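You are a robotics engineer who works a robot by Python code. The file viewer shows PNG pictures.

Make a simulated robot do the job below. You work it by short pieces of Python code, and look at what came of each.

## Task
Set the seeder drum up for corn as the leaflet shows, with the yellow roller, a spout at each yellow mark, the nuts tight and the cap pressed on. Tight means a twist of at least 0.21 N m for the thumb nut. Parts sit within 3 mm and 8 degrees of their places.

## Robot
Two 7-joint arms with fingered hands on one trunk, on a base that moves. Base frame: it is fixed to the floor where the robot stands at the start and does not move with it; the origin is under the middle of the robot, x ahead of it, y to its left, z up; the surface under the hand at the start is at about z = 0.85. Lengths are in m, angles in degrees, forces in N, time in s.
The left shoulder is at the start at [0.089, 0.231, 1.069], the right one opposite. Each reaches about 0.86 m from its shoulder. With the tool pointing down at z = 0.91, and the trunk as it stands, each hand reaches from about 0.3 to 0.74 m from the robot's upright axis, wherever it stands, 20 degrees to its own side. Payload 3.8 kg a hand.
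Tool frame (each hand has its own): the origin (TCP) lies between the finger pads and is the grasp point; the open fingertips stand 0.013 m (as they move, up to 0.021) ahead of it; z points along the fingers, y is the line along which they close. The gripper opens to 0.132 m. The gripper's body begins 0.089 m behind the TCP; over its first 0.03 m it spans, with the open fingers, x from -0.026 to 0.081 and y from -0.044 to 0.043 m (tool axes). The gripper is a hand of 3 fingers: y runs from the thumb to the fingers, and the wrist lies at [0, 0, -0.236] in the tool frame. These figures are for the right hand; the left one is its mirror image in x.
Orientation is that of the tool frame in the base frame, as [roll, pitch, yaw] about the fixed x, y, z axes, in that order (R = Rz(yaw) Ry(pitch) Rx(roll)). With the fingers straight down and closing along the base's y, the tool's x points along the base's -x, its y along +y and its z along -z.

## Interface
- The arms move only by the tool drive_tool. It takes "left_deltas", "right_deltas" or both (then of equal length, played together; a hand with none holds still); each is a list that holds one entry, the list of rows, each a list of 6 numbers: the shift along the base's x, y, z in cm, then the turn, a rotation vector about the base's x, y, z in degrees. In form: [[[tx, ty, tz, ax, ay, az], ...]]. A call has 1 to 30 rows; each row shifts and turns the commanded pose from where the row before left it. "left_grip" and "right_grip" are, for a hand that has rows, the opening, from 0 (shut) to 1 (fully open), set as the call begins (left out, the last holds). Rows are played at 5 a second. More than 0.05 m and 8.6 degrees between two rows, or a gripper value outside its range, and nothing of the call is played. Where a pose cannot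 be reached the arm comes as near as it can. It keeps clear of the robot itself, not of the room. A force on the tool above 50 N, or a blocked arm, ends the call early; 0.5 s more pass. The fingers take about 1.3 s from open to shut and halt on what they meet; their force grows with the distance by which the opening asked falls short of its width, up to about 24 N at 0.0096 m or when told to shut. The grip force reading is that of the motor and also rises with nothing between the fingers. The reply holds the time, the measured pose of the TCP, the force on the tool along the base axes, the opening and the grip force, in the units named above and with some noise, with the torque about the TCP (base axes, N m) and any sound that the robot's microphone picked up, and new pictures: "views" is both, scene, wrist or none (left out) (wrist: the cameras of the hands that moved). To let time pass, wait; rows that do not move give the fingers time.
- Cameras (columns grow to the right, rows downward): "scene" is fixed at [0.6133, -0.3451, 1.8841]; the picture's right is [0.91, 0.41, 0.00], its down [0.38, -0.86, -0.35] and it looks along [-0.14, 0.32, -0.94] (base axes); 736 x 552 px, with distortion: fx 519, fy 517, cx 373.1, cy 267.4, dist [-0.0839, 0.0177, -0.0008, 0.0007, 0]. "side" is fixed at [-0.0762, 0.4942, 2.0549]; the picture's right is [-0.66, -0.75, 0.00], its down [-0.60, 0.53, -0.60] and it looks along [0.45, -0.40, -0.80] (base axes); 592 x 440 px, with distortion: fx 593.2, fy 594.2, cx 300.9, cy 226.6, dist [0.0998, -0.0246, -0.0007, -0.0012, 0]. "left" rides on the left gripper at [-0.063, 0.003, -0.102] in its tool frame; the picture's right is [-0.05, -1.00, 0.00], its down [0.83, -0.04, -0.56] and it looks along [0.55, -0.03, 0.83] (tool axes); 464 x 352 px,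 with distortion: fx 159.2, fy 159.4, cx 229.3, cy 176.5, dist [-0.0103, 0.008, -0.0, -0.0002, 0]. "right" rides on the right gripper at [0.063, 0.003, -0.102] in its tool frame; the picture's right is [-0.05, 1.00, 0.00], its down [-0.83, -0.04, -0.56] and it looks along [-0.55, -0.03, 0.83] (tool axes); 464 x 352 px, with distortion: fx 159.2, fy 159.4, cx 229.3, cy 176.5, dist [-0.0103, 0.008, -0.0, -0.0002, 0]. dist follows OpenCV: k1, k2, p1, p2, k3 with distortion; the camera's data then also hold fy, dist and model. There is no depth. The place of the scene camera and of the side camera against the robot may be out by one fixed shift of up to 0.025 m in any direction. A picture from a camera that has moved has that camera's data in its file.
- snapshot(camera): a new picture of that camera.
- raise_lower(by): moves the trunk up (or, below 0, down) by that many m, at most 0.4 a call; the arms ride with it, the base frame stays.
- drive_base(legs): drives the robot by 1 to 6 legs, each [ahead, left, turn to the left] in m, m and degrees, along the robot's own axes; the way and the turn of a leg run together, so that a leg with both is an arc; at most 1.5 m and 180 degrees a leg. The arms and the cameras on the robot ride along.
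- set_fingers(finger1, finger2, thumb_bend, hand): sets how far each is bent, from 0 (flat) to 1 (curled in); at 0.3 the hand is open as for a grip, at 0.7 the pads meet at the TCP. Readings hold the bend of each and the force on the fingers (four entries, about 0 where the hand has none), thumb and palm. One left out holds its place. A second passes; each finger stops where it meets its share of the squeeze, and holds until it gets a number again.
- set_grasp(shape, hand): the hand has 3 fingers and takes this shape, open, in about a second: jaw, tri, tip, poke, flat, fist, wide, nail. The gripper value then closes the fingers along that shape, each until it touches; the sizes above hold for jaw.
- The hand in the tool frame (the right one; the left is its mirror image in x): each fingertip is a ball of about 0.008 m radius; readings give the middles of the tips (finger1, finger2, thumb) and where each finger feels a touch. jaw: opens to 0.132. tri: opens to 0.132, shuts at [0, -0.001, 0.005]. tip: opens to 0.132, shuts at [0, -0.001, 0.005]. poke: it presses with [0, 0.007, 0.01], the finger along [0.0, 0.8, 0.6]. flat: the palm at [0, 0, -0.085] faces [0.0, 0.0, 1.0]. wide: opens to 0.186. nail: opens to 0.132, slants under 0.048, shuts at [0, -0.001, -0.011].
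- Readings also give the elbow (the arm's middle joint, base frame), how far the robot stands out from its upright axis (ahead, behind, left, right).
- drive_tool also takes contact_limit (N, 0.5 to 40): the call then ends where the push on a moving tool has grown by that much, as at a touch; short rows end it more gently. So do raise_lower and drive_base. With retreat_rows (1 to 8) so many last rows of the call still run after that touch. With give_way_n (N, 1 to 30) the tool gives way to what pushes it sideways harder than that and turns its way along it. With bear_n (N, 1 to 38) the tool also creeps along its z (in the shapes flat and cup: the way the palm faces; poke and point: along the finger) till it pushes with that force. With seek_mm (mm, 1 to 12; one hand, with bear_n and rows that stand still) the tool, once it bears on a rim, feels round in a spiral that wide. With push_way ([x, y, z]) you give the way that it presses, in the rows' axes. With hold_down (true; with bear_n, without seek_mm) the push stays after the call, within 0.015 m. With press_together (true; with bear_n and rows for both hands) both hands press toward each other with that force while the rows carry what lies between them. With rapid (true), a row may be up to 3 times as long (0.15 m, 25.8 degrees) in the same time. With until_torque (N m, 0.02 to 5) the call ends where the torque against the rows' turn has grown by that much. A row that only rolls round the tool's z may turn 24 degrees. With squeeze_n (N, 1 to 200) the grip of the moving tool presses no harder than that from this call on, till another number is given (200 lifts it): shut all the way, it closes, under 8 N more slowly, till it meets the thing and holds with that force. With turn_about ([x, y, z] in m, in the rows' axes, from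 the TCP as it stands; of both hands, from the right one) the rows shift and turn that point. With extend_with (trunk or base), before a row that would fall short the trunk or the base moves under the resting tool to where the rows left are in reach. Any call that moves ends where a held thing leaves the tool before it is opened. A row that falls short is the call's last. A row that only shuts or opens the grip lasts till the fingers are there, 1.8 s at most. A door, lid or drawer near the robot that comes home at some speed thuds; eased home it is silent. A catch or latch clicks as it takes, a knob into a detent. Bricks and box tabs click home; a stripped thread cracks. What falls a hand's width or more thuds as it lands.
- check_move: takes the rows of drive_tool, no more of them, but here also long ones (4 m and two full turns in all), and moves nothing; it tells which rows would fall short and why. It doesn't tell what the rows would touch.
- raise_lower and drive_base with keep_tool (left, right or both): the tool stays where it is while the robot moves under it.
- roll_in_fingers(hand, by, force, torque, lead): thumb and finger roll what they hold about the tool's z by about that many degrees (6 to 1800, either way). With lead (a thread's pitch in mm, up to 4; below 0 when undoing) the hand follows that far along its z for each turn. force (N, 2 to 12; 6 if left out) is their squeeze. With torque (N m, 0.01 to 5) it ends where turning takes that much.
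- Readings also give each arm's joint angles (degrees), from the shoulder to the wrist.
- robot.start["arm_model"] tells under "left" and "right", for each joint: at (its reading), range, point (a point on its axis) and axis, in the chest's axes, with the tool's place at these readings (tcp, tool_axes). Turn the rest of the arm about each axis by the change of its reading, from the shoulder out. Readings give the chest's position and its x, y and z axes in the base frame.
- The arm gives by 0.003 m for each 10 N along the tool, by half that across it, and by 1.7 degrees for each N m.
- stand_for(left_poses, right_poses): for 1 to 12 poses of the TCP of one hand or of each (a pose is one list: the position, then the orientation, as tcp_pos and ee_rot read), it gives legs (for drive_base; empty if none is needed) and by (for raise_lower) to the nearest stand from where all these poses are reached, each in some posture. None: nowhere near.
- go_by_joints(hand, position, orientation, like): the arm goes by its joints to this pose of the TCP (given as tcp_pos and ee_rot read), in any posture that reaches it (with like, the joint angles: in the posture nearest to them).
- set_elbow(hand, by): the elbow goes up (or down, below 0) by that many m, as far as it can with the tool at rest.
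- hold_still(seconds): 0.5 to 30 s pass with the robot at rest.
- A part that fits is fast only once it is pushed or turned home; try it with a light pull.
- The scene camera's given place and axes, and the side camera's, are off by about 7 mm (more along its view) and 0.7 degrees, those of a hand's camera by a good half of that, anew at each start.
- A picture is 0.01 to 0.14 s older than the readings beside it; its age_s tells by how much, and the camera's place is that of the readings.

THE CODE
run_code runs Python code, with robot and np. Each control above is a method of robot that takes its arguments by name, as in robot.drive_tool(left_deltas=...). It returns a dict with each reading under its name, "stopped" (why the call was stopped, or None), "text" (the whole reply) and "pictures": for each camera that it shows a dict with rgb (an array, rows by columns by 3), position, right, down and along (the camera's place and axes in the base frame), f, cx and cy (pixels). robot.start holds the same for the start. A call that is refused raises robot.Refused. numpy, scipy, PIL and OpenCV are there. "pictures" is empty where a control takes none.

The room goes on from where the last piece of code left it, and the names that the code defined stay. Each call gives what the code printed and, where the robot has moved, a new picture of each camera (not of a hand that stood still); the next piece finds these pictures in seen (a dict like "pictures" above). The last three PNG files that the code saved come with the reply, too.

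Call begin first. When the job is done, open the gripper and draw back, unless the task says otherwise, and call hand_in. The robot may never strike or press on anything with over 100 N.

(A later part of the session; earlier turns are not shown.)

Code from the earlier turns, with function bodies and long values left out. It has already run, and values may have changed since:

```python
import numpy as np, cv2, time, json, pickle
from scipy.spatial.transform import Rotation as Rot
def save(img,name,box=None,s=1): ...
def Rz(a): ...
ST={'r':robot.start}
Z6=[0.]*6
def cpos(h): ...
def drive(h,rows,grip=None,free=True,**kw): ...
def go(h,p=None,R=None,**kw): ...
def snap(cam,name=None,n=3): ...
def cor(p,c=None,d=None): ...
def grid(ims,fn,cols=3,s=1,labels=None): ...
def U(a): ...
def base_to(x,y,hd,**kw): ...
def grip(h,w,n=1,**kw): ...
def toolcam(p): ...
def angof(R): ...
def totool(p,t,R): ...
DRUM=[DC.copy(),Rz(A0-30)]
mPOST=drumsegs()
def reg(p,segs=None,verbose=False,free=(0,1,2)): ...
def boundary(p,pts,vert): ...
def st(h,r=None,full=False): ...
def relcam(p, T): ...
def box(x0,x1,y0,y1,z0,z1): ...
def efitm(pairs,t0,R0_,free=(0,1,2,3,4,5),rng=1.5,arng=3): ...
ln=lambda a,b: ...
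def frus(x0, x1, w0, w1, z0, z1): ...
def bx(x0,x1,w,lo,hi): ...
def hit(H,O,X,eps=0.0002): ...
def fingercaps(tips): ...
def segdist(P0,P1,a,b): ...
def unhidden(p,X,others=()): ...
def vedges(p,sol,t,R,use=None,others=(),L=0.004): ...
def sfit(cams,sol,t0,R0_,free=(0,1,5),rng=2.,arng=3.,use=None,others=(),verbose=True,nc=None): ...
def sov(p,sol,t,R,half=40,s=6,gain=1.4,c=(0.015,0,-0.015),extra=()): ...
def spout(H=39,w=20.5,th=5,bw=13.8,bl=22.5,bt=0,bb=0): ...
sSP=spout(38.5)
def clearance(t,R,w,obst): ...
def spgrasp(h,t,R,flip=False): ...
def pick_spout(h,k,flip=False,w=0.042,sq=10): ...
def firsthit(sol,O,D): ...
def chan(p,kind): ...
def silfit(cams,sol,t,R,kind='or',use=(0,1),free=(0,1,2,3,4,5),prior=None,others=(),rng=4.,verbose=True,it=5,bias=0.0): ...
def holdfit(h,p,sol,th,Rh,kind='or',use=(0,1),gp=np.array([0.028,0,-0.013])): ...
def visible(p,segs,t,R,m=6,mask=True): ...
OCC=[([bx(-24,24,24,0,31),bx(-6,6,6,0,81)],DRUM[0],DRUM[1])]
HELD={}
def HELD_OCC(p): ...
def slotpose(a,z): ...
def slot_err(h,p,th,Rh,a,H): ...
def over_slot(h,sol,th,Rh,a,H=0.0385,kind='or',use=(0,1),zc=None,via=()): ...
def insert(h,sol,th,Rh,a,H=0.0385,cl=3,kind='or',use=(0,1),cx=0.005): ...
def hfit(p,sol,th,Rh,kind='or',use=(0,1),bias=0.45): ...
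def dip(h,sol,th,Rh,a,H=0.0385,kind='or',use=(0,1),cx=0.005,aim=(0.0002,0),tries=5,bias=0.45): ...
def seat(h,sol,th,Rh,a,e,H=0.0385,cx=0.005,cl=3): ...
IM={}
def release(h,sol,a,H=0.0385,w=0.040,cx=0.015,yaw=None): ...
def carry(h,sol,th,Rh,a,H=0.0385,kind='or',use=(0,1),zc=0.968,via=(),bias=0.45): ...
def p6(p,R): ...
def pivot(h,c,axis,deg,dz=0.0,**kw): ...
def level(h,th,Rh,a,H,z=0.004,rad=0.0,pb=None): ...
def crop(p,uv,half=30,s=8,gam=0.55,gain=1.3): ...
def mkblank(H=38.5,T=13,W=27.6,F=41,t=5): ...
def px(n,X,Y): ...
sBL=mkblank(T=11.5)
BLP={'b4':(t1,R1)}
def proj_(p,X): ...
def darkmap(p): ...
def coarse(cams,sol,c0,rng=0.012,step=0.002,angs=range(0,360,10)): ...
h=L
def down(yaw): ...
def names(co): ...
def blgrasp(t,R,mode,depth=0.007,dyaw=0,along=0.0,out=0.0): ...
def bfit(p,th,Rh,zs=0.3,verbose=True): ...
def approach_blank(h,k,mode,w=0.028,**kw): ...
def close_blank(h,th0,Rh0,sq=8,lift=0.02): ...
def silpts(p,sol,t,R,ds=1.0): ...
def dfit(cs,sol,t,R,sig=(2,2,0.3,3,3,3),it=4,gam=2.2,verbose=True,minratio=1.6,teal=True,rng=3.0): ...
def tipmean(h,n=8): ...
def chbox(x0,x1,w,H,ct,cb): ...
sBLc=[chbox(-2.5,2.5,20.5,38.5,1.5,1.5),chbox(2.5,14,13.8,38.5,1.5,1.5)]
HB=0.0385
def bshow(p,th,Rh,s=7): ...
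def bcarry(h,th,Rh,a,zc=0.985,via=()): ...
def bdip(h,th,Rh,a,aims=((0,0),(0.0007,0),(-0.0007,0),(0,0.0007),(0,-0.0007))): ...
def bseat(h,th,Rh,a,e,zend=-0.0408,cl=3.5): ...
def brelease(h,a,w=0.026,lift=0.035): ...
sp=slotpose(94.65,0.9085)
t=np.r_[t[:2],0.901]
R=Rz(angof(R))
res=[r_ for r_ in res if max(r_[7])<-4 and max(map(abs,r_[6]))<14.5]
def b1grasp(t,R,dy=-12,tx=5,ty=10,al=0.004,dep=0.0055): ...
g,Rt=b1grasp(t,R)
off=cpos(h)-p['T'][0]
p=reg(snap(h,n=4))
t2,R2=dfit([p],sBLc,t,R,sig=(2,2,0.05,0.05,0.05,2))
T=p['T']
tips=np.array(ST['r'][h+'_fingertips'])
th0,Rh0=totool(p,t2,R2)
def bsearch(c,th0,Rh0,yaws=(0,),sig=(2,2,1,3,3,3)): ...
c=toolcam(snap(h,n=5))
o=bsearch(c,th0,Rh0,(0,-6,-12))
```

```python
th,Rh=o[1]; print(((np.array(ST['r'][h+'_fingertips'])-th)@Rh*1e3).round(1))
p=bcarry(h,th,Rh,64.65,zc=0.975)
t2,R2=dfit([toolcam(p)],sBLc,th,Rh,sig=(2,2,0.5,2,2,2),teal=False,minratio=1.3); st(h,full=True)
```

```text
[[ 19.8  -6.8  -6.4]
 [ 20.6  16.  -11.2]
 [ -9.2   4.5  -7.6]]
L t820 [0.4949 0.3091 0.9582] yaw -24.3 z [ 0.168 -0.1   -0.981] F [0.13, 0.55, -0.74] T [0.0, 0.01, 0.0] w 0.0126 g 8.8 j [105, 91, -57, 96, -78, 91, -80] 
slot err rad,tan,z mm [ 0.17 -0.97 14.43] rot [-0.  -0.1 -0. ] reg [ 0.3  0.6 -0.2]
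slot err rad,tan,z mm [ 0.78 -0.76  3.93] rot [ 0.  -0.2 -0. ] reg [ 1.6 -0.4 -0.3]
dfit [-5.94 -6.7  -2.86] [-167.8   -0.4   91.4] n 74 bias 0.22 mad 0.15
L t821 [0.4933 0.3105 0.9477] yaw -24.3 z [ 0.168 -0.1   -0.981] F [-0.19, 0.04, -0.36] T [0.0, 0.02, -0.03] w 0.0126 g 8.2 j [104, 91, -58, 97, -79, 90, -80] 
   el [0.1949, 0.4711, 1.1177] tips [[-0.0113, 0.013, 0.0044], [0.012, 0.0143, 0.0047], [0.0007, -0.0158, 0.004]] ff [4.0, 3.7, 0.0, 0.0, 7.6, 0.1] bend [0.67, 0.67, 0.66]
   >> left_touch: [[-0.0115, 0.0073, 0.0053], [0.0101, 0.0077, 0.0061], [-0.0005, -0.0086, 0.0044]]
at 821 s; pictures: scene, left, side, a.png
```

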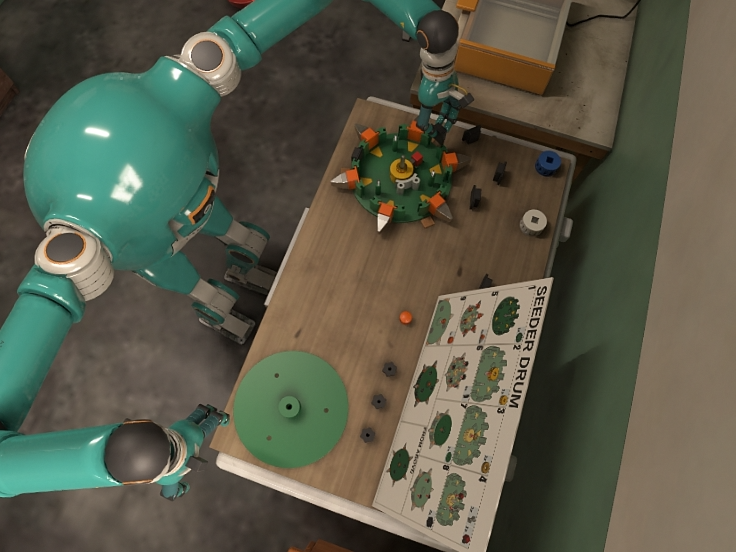

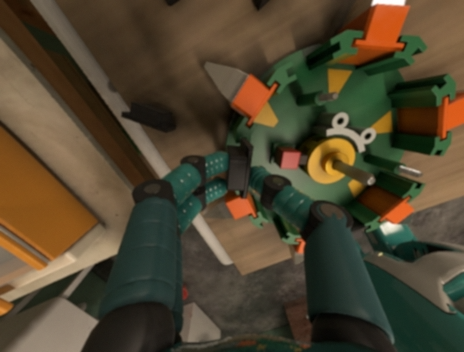

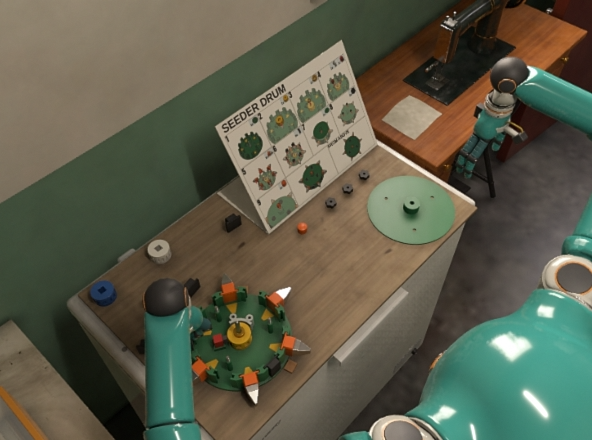

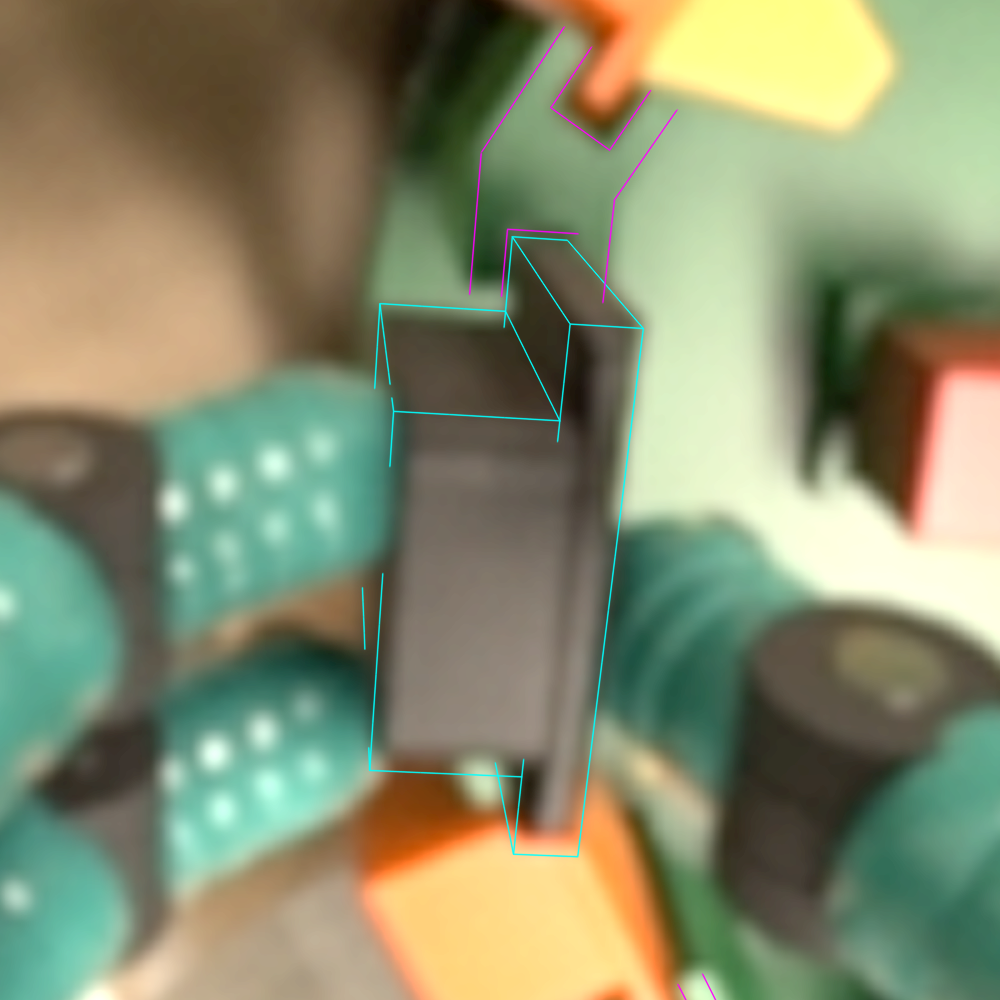

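```python
th=0.25*th+0.75*t2; Rh=Rot.from_matrix([Rh,R2]).mean([0.25,0.75]).as_matrix(); HELD[h]=(sBL,th,Rh)
level(h,th,Rh,64.65,HB,z=0.004,pb=0)
okk,e=bdip(h,th,Rh,64.65,aims=((0,0),(0.0006,0),(-0.0006,0))); print(okk)
if okk: e=bseat(h,th,Rh,64.65,e,cl=3)
else: save(IM['dip'],'a.png')
```

```text
slot err rad,tan,z mm [-0.83  0.77  3.88] rot [ 0.1  0.3 -0.1] reg [ 1.1  0.2 -0.8]
slot err rad,tan,z mm [-0.08  0.12  2.78] rot [ 0.1  0.4 -0.2] reg [ 0.5 -0.1 -0.7]
L t826 [0.4943 0.3086 0.9369] yaw -24.1 z [ 0.182 -0.094 -0.979] F [0.11, -0.85, -0.45] T [-0.02, -0.01, -0.03] w 0.0126 g 7.8 j [102, 92, -58, 99, -80, 87, -80] 
dfit [-6.52 -6.55 -3.8 ] [-167.7   -0.8   91.4] n 69 bias 0.17 mad 0.15
 dip: slot err rad,tan,z mm [-0.33 -0.16 -8.37] rot [ 0.2  0.4 -0.1] reg [ 0.2  0.1 -1.3]
True
L t829 [0.4926 0.3097 0.9047] yaw -24.1 z [ 0.182 -0.094 -0.979] F [1.55, 0.29, 1.38] T [0.02, 0.05, 0.0] w 0.0121 g 7.7 j [98, 92, -59, 101, -82, 83, -79] STOP: stopped in row 15 (left hand): the force on the tool changed by as much as was asked; the commanded pose now l
stopped in row 15 (left hand): the force on the tool changed by as much as was asked; the commanded pose now lies on the row's line, as far along as the tool got
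slot err rad,tan,z mm [ -0.56   0.31 -39.86] rot [ 0.2  0.3 -0.1] reg [-0.2  0.9 -0.5]
at 829 s; pictures: scene, left, side, a.png
```

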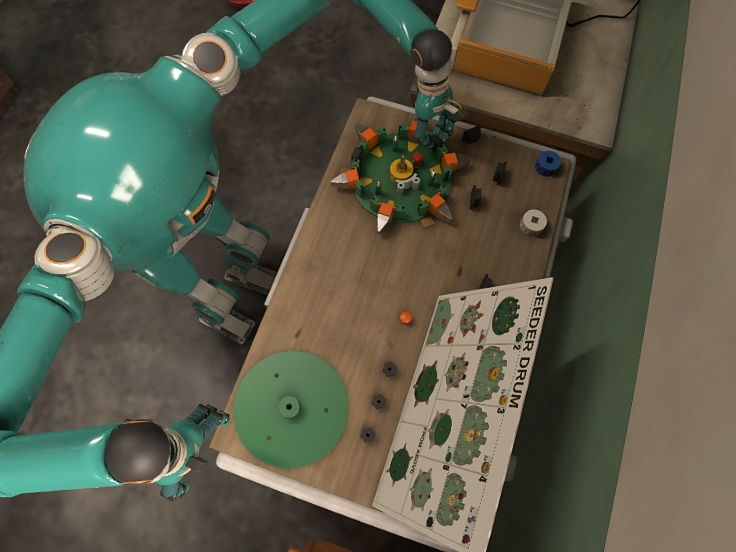

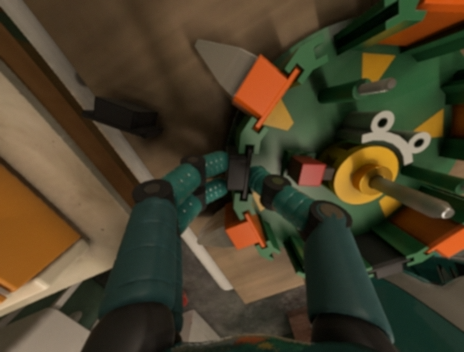

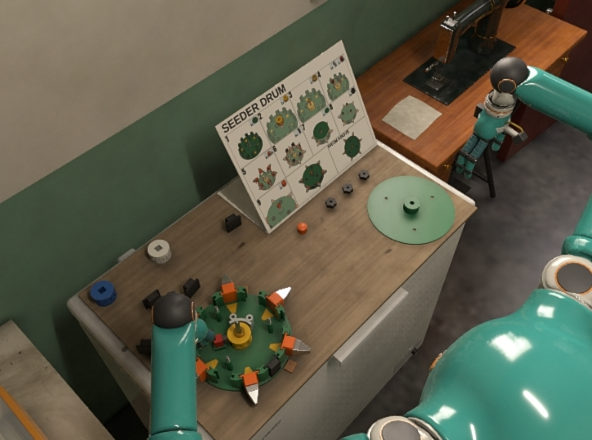

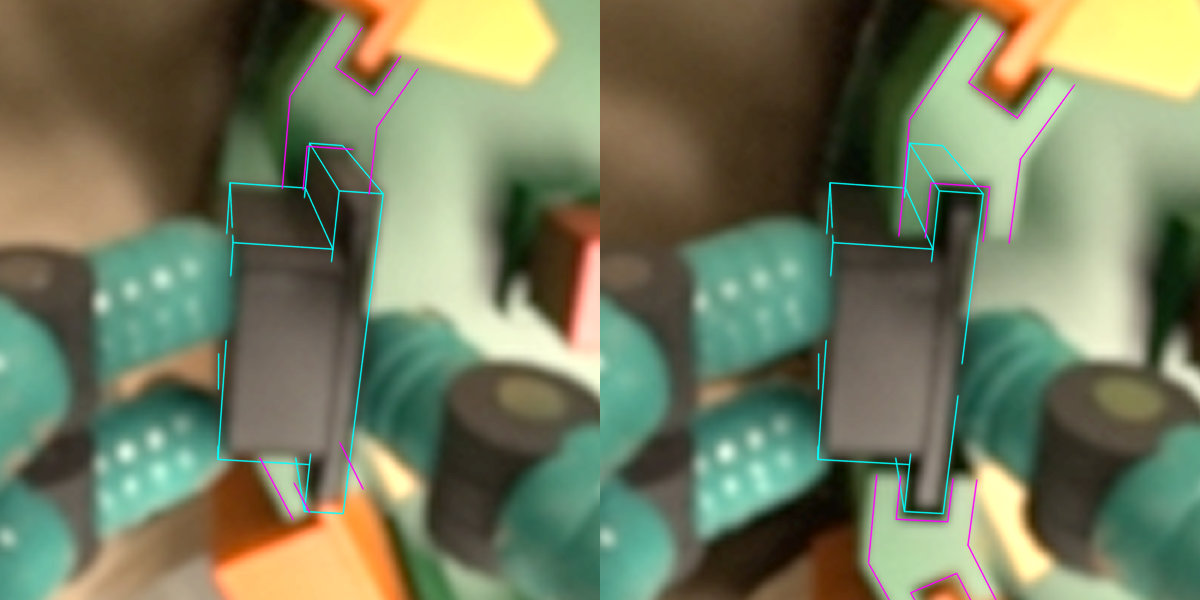

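```python
brelease(h,64.65,w=0.024)
go(h,np.r_[cpos(h)[:2],0.985],step=0.015,quiet=True)
go(h,(0.52,0.25,0.99),down(50),step=0.025,astep=8,quiet=True)
base_to(0.025,-0.02,0)
for k in BLP: BLP[k]=(np.r_[BLP[k][0][:2],0.901],Rz(angof(BLP[k][1])))
def approach_blank(h,k,mode,w=0.028,**kw):
    t,R=BLP[k]; g,Rt=blgrasp(t,R,mode,**kw); sg=(2,2,0.05,0.05,0.05,2)
    grip(h,w)
    go(h,np.r_[g[:2],0.923],Rt,step=0.012,tail=2,quiet=True)
    p=cor(snap(h,n=4)); t,R=sfit([p],sBL,t,R,rng=1.0,arng=1.5); t,R=dfit([p],sBLc,t,R,sig=sg); im0=sov(p,sBL,t,R,40,6,2.0,c=(0.005,0,-0.015))
    g2,Rt=blgrasp(t,R,mode,**kw); g2=g2+(cpos(h)-p['T'][0])*[.7,.7,0]
    r=go(h,g2,Rt,step=0.004,contact_limit=2.5,tail=2)
    p=cor(snap(h,n=4)); t,R=dfit([p],sBLc,t,R,sig=sg); th0,Rh0=totool(p,t,R); print('before',(th0*1e3).round(1),Rot.from_matrix(Rh0).as_euler('xyz',degrees=True).round(1))
    tips=(np.array(ST['r'][h+'_fingertips'])-th0)@Rh0*1e3; print('tips in blank frame',tips.round(1).tolist())
    grid([im0,sov(p,sBL,t,R,40,6,2.0,c=(0.005,0,-0.015))],'a.png',2); BLP[k]=(t,R)
    return th0,Rh0,r,tips
t,R=BLP['b4']; g,Rt=blgrasp(t,R,'B',depth=0.0055)
print(clearance(g,Rt,0.028,{str(i):o_ for i,o_ in enumerate(OCC[1:])}|{k:(sBL,*BLP[k]) for k in ('b2','b3')}))
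go(h,np.r_[g[:2],0.96],Rt,step=0.02,astep=8,tail=1)
th0,Rh0,r,tips=approach_blank(h,'b4','B',depth=0.0055)
```

```text
[0.0249, -0.0181, -0.2] [0.0741, -0.0183, 1.0519] None
L t838 [0.6022 0.2718 0.9916] yaw 49.9 z [-0.     0.002 -1.   ] F [-0.08, 0.1, 0.0] T [0.03, -0.03, 0.03] w 0.0223 g 0.1 j [120, 73, -67, 81, -80, 107, -3] 
R t838 [ 0.4598 -0.4355  1.0189] yaw 0.2 z [-0.004  0.003 -1.   ] F [0.08, -0.11, 0.04] T [-0.01, 0.0, 0.01] w 0.0964 g 0.1 j [118, 105, -64, 103, 111, -108, -60] 
{}
L t840 [0.6221 0.2218 0.9595] yaw 105.7 z [-0.001 -0.002 -1.   ] F [-0.5, 0.8, 0.1] T [0.01, 0.03, -0.04] w 0.0223 g 0.0 j [120, 66, -69, 78, -81, 102, 57] 
sfit [0.12 0.28 0.   0.   0.   0.12] score 1.06 [0.6174 0.2205 0.901 ] up [0. 0. 1.] ang 15.7
dfit [617.37 220.35 901.  ] [-0.  0. 15.] n 80 bias 0.21 mad 0.06
L t844 [0.6221 0.222  0.8988] yaw 105.1 z [-0.003 -0.003 -1.   ] F [-0.43, -0.17, 0.01] T [0.01, -0.02, 0.02] w 0.0264 g 0.1 j [115, 67, -73, 82, -82, 95, 57] 
dfit [618.17 220.42 901.  ] [-0.   0.  15.2] n 91 bias 0.22 mad 0.08
before [ 0.2  4.6 -1.3] [-179.9    0.2  -90. ]
tips in blank frame [[-17.2, 12.0, -6.9], [-17.1, -11.6, -6.1], [28.6, 0.5, -5.3]]
at 844 s; pictures: scene, right, left, side, r.png, a.png
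```

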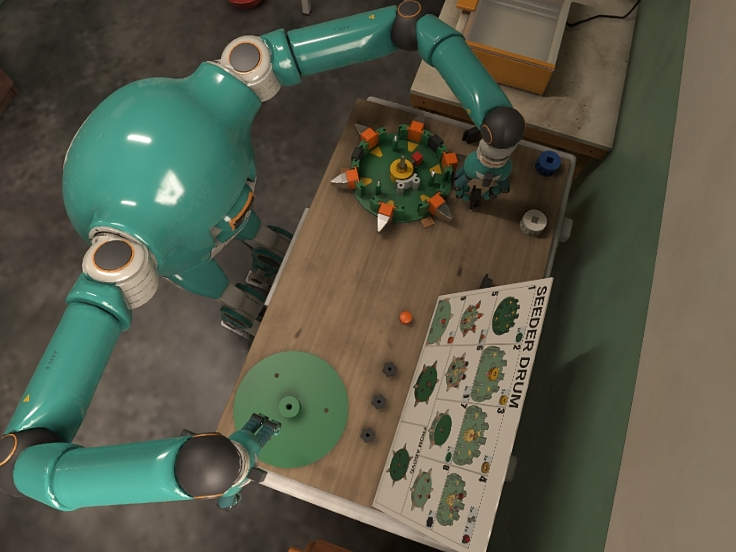

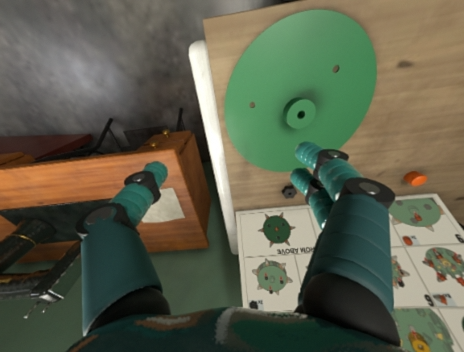

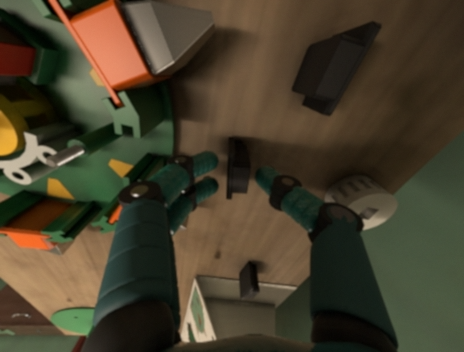

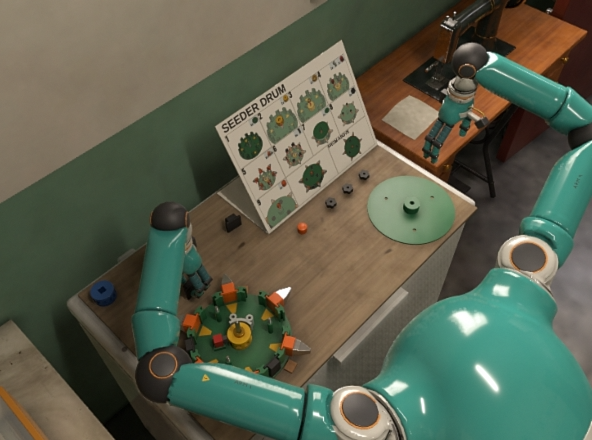

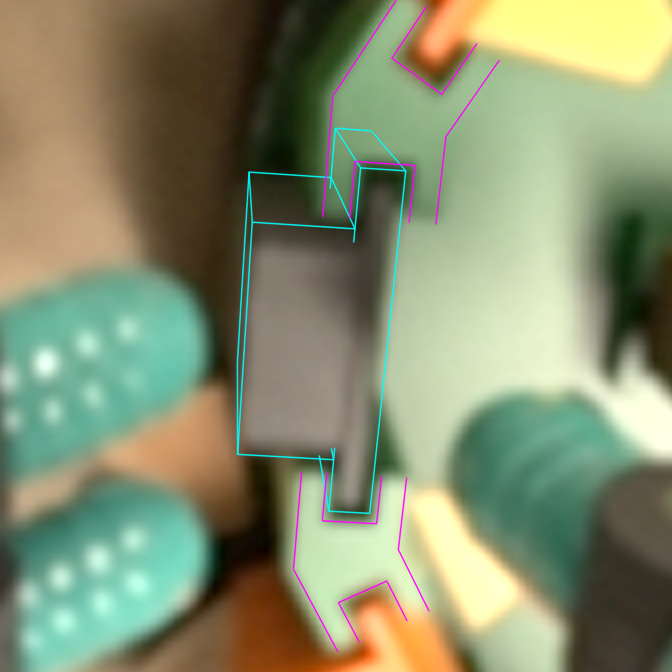

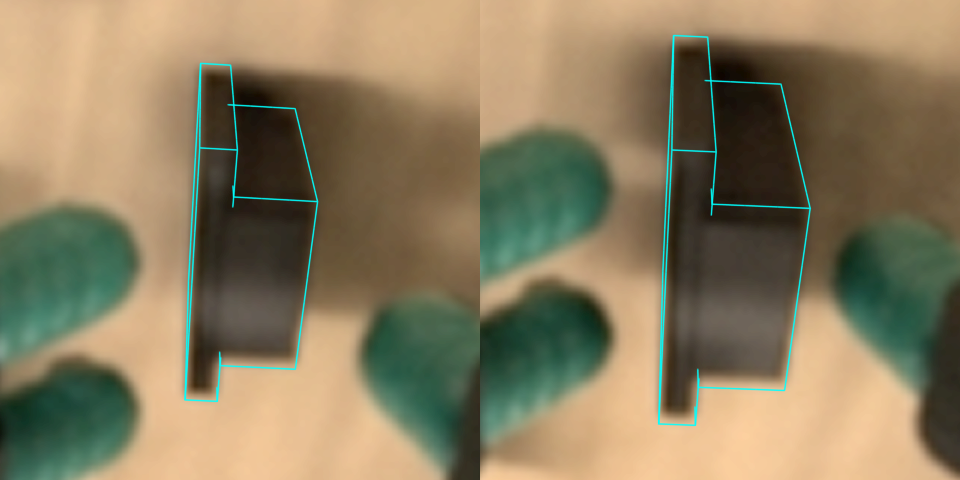

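```python
def close_blank(h,th0,Rh0,sq=8,lift=0.05):
    grip(h,0.020); grip(h,0,squeeze_n=3); drive(h,[Z6]*2); grip(h,0,squeeze_n=sq); drive(h,[Z6]*2)
    go(h,cpos(h)+[0,0,0.01],step=0.004,quiet=True); go(h,cpos(h)+[0,0,lift-0.01],step=0.01,tail=3,quiet=True); st(h,full=True)
    c=toolcam(snap(h,n=6)); t_,R_=sfit([c],sBL,th0,Rh0,free=(0,1),rng=1.0,arng=1)
    th,Rh=dfit([c],sBLc,t_,Rh0,sig=(2,2,0.3,2,1,2),teal=False); HELD[h]=(sBL,th,Rh)
    save(sov(c,sBL,th,Rh,36,7,2.0,c=(0.005,0,-0.015)),'b.png'); return th,Rh
def refit(h,th,Rh,wt=0.6):
    t2,R2=dfit([toolcam(snap(h,n=5))],sBLc,th,Rh,sig=(2,2,0.3,2,1,2),teal=False,minratio=1.3)
    th=(1-wt)*th+wt*t2; Rh=Rot.from_matrix([Rh,R2]).mean([1-wt,wt]).as_matrix(); HELD[h]=(sBL,th,Rh); return th,Rh
th,Rh=close_blank(h,th0,Rh0)
p=bcarry(h,th,Rh,4.65,zc=0.975)
th,Rh=refit(h,th,Rh)
okk,e=bdip(h,th,Rh,4.65,aims=((0,0),(0.0006,0),(-0.0006,0))); print(okk); save(IM['dip'],'c.png')
```

```text
L t850 [0.6198 0.2216 0.9498] yaw 105.1 z [-0.005 -0.001 -1.   ] F [0.11, -0.08, -0.1] T [-0.01, -0.03, 0.01] w 0.011 g 8.0 j [120, 66, -71, 79, -80, 101, 56] 
   el [0.3845, 0.3925, 1.1256] tips [[-0.0117, 0.0141, 0.0051], [0.012, 0.014, 0.0044], [-0.0001, -0.0147, 0.0039]] ff [4.0, 4.1, 0.0, 0.1, 8.1, 0.0] bend [0.66, 0.66, 0.67]
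   >> left_touch: [[-0.0126, 0.0086, 0.0052], [0.0108, 0.0088, 0.0046], [0.0002, -0.0077, 0.005]]
sfit [-0.69 -0.95  0.    0.    0.    0.  ] score 1.06 [ 0.0011  0.0053 -0.0013] up [ 0.002  0.003 -1.   ] ang -90.0
dfit [ 0.34  5.44 -1.31] [-179.7    0.5  -89.8] n 91 bias 0.14 mad 0.12
L t854 [0.5562 0.2224 0.9621] yaw 94.9 z [-0.007 -0.001 -1.   ] F [-0.24, -0.19, -0.49] T [-0.04, -0.01, 0.01] w 0.0109 g 7.5 j [119, 75, -67, 96, -76, 102, 56] 
slot err rad,tan,z mm [-0.51 -0.44 14.85] rot [ 0.3 -0.1  0. ] reg [-0.4 -0.5 -0.4]
slot err rad,tan,z mm [1.49 1.25 5.69] rot [ 0.2 -0.2  0. ] reg [-0.4  0.7 -0.1]
dfit [ 1.68  4.94 -1.29] [-177.9   -0.8  -89.2] n 88 bias 0.18 mad 0.26
slot err rad,tan,z mm [1.29 1.18 5.7 ] rot [ 1.3  0.5 -0.3] reg [-0.3  0.7 -0.1]
slot err rad,tan,z mm [0.42 0.9  1.88] rot [ 1.3  0.5 -0.3] reg [ 0.3  0.4 -0.1]
slot err rad,tan,z mm [-0.19 -0.35  1.73] rot [ 1.3  0.5 -0.3] reg [ 0.1 -0.4 -0.1]
L t859 [0.5561 0.2223 0.9445] yaw 94.7 z [-0.007 -0.004 -1.   ] F [0.0, -0.6, 0.0] T [-0.01, 0.03, 0.01] w 0.0109 g 8.1 j [117, 75, -68, 98, -77, 100, 56] STOP: stopped in row 3 (left hand): the force on the tool changed by as much as was asked; the commanded pose now li
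dfit [ 2.41  5.   -1.84] [-175.3   -0.7  -89.2] n 88 bias 0.04 mad 0.18
 dip: slot err rad,tan,z mm [-0.47 -0.15 -2.51] rot [ 1.3  0.6 -0.5] reg [-0.   0.2  0. ]
slot err rad,tan,z mm [-1.07 -0.62  3.52] rot [ 1.2  0.6 -0.4] reg [-0.3  0.3  0.3]
slot err rad,tan,z mm [-0.09 -0.21  1.36] rot [ 1.3  0.6 -0.4] reg [0.4 0.1 0.1]
slot err rad,tan,z mm [-0.04 -0.28  2.37] rot [ 1.3  0.6 -0.3] reg [ 0.1  0.1 -0.1]
slot err rad,tan,z mm [0.87 0.01 2.44] rot [ 1.3  0.6 -0.4] reg [-0.1  0.7  0.1]
L t863 [0.558  0.2225 0.9474] yaw 94.9 z [-0.007 -0.002 -1.   ] F [0.2, 0.6, 1.2] T [0.0, 0.01, 0.03] w 0.0109 g 8.3 j [117, 75, -67, 97, -77, 100, 56] STOP: stopped in row 4 (left hand): the force on the tool changed by as much as was asked; the commanded pose now li
dfit [ 2.63  4.81 -2.13] [-176.6   -0.9  -89.7] n 87 bias 0.10 mad 0.20
 dip: slot err rad,tan,z mm [0.91 0.41 0.41] rot [ 1.3  0.6 -0.3] reg [-0.5  0.7  0.2]
slot err rad,tan,z mm [ 1.13 -0.62  1.68] rot [ 1.3  0.6 -0.3] reg [-0.3  1.4  0.3]
slot err rad,tan,z mm [0.82 0.17 1.8 ] rot [ 1.3  0.6 -0.4] reg [0.4 0.4 0.9]
slot err rad,tan,z mm [-0.56 -0.05  2.65] rot [ 1.3  0.6 -0.3] reg [ 0.4  1.  -0.2]
L t868 [0.5547 0.2215 0.9393] yaw 94.8 z [-0.005 -0.002 -1.   ] F [0.44, -0.12, 0.03] T [0.0, -0.03, 0.01] w 0.0109 g 7.4 j [116, 75, -67, 98, -78, 99, 56] 
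dfit [ 2.05  4.73 -0.15] [-177.9   -1.   -88.6] n 75 bias 0.12 mad 0.17
 dip: slot err rad,tan,z mm [-0.89  0.13 -7.88] rot [ 1.3  0.5 -0.4] reg [-0.3  0.7 -0.1]
True
at 868 s; pictures: scene, left, side, b.png, a.png, c.png
```

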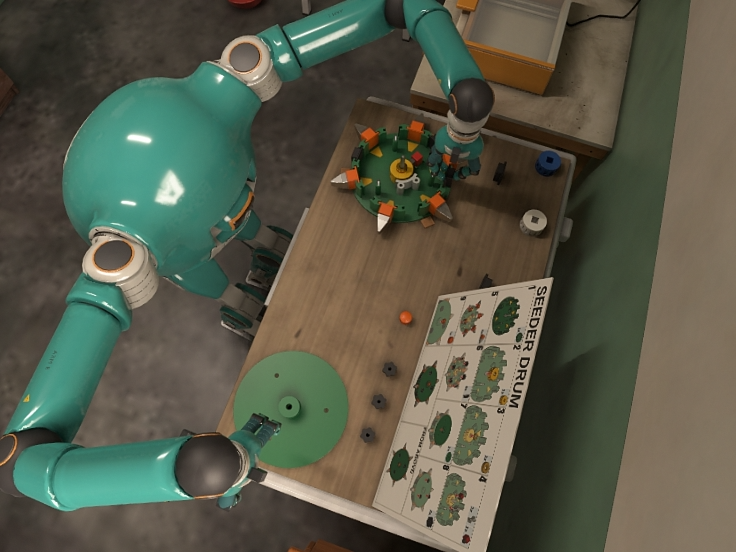

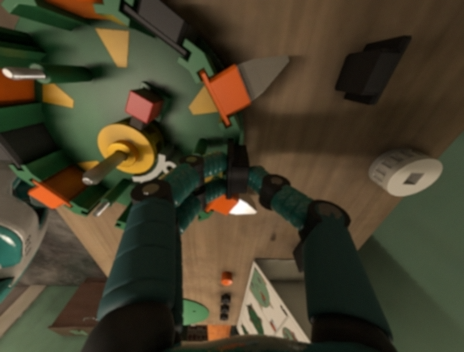

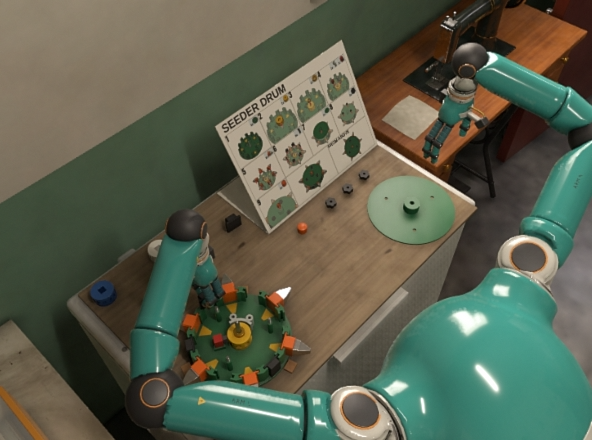

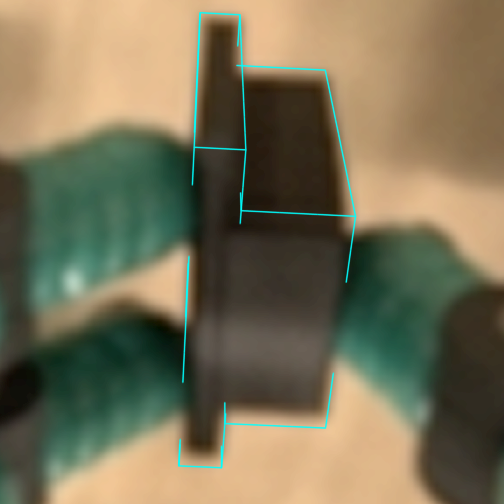

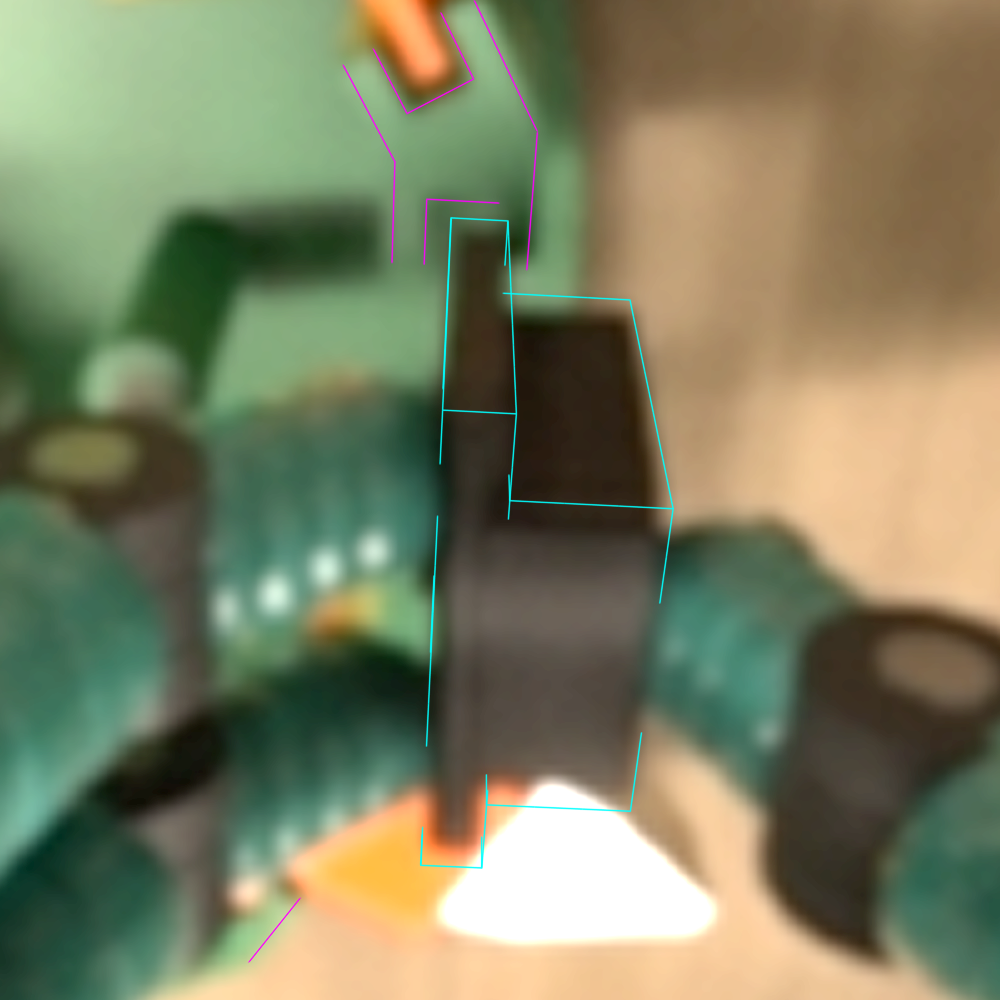

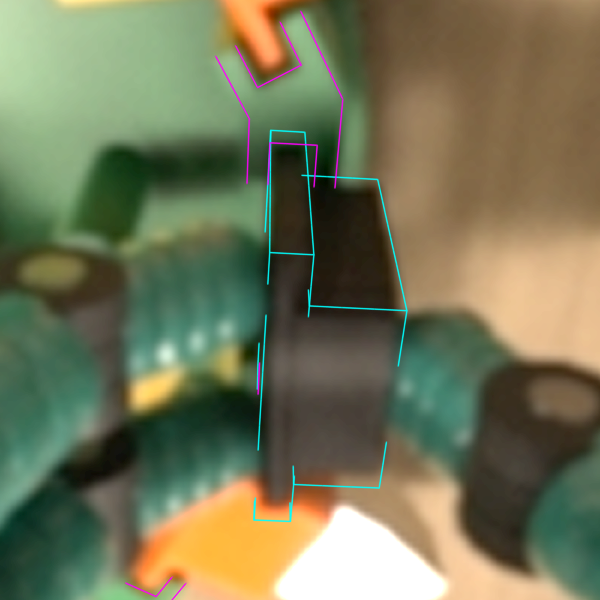

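```python
r=go(h,np.r_[cpos(h)[:2],0.9225],step=0.0015,contact_limit=2.2,tail=2); print(r['stopped']); st(h,full=True)
p=reg(snap(h,n=4)); e,rv=slot_err(h,p,th,Rh,4.65,HB); save(bshow(p,th,Rh,9),'a.png')
```

```text
L t871 [0.5558 0.2231 0.9224] yaw 94.8 z [-0.005 -0.002 -1.   ] F [0.56, 0.43, -0.22] T [0.02, 0.0, -0.01] w 0.0108 g 8.1 j [114, 75, -68, 99, -79, 98, 56] 
None
L t871 [0.5558 0.2231 0.9224] yaw 94.8 z [-0.005 -0.002 -1.   ] F [0.56, 0.43, -0.22] T [0.02, 0.0, -0.01] w 0.0108 g 8.1 j [114, 75, -68, 99, -79, 98, 56] 
   el [0.3528, 0.4358, 1.114] tips [[-0.0121, 0.014, 0.0051], [0.012, 0.014, 0.0044], [-0.0001, -0.0147, 0.0039]] ff [3.8, 4.4, 0.1, 0.0, 8.8, 0.1] bend [0.66, 0.66, 0.67]
   >> left_touch: [[-0.0119, 0.0085, 0.0059], [0.0116, 0.0081, 0.0054], [0.0003, -0.0091, 0.0045]]
slot err rad,tan,z mm [ -0.89   0.65 -24.29] rot [ 1.3  0.5 -0.4] reg [-0.8 -0.1 -0.1]
at 871 s; pictures: scene, left, side, a.png
```

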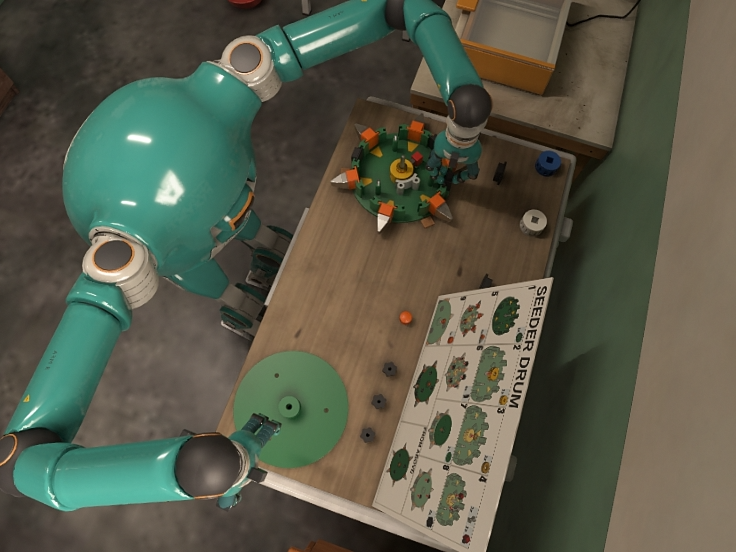

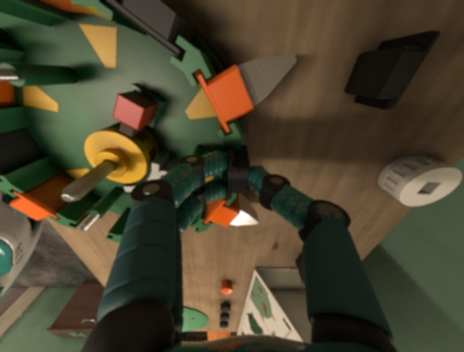

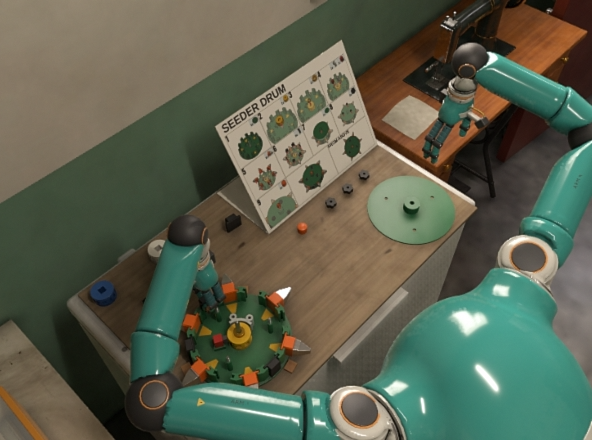

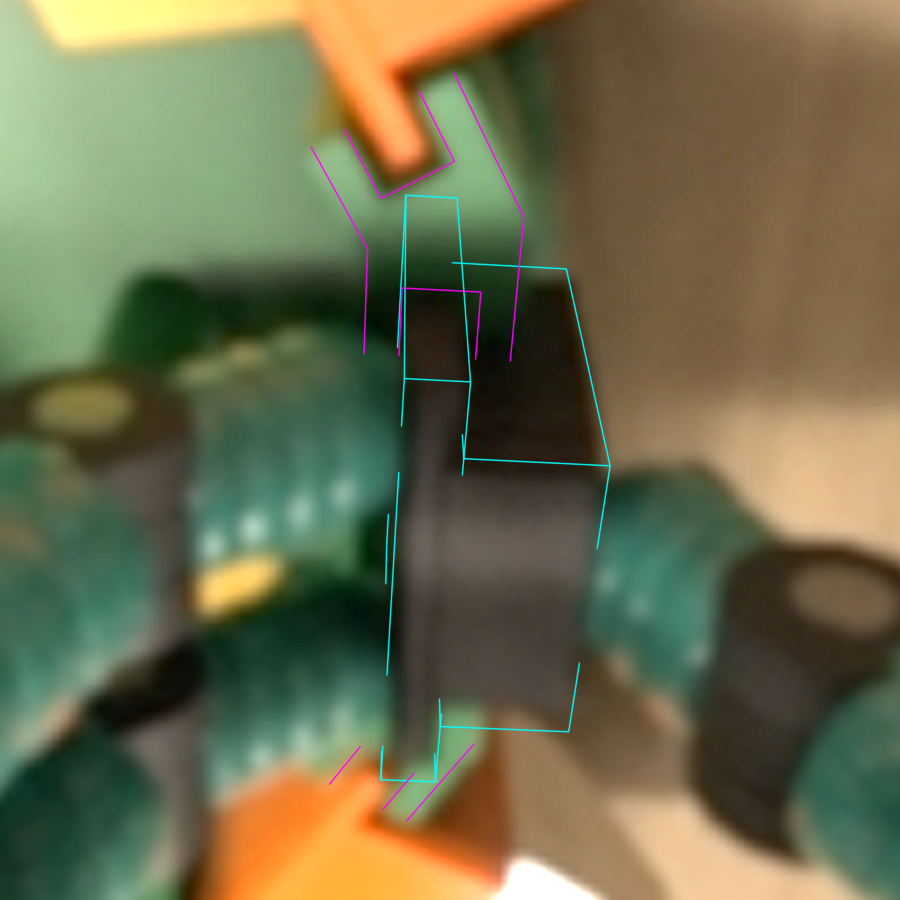

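```python
r=grip(h,0.0195,3); st(h,full=True); print([l for l in r['text'].split('\n') if 'sound' in l.lower() or 'heard' in l.lower()]); HELD.pop(h,None)
go(h,cpos(h)+[0,0,0.018],step=0.004,tail=1,contact_limit=3); grip(h,0.04,2)
p=reg(snap(h,n=5)); tw,Rw=slotpose(4.65,0.87+HB); OCC.append((sBL,tw,Rw))
save(sov(p,sBL,tw,Rw,42,9,2.4,c=(0.003,0,-0.005),extra=[(visible(p,mPOST,*DRUM),*DRUM)]),'r.png')
```

```text
L t872 [0.5546 0.223  0.9219] yaw 94.9 z [-0.005 -0.002 -1.   ] F [0.28, 0.0, 0.03] T [0.03, -0.01, 0.0] w 0.0188 g 0.2 j [114, 75, -68, 99, -79, 98, 57] 
   el [0.3497, 0.4384, 1.1148] tips [[-0.0115, 0.0182, 0.0057], [0.0121, 0.0181, 0.0057], [-0.0008, -0.0185, 0.0038]] ff [0.0, 0.0, 0.0, 0.0, 0.1, 0.1] bend [0.64, 0.64, 0.64]
[]
L t874 [0.5548 0.2215 0.9398] yaw 94.9 z [-0.005 -0.002 -1.   ] F [0.3, 0.9, -0.4] T [0.0, 0.03, -0.01] w 0.0189 g 0.0 j [116, 75, -67, 98, -78, 100, 57]
at 875 s; pictures: scene, left, side, r.png
```

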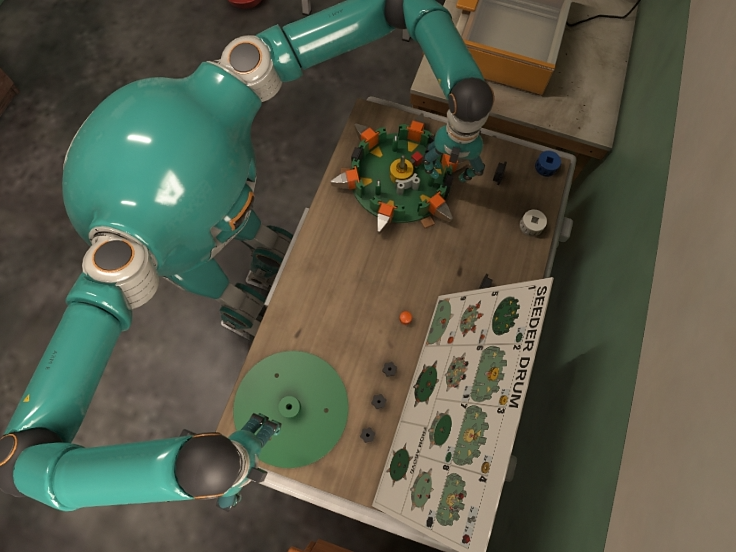

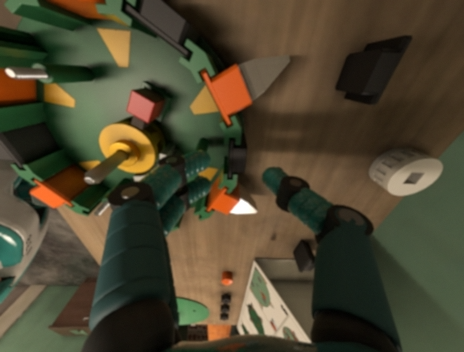

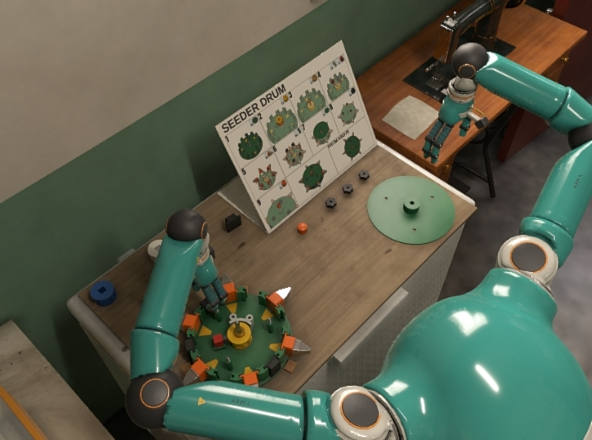

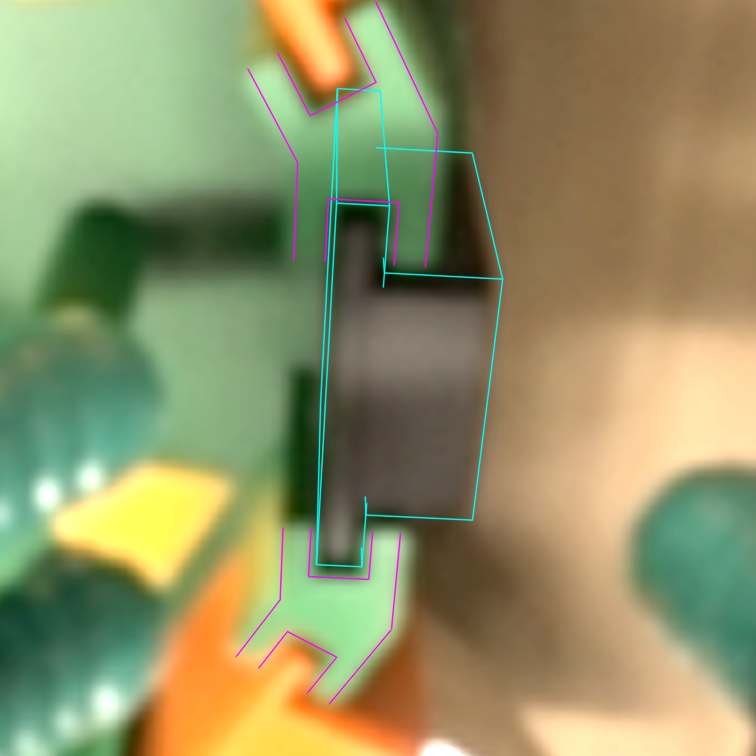

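```python
go(h,np.r_[cpos(h)[:2],0.975],step=0.015,quiet=True)
t,R=BLP['b3']; g,Rt=blgrasp(t,R,'B',depth=0.0055)
go(h,(0.61,0.26,0.975),down(5),step=0.02,astep=10,quiet=True)
go(h,np.r_[g[:2],0.96],Rt,step=0.02,astep=10,tail=1); print(ST['r'][h+'_elbow'])
th0,Rh0,r,tips=approach_blank(h,'b3','B',depth=0.0055)
assert not r['stopped'] and abs(tips[2,1])<2 and -8.5<tips[:,2].mean()<-4.5
th,Rh=close_blank(h,th0,Rh0)
p=bcarry(h,th,Rh,244.65,zc=0.995,via=[(0.55,0.12,-50)])
th,Rh=refit(h,th,Rh)
```

```text
Traceback (most recent call last):
  File "code144", line 3, in <module>
    go(h,(0.61,0.26,0.975),down(5),step=0.02,astep=10,quiet=True)
    ~~^^^^^^^^^^^^^^^^^^^^^^^^^^^^^^^^^^^^^^^^^^^^^^^^^^^^^^^^^^^
Refused: row 1 steps farther than a row can; nothing moved
at 876 s; pictures: scene, left, side
```

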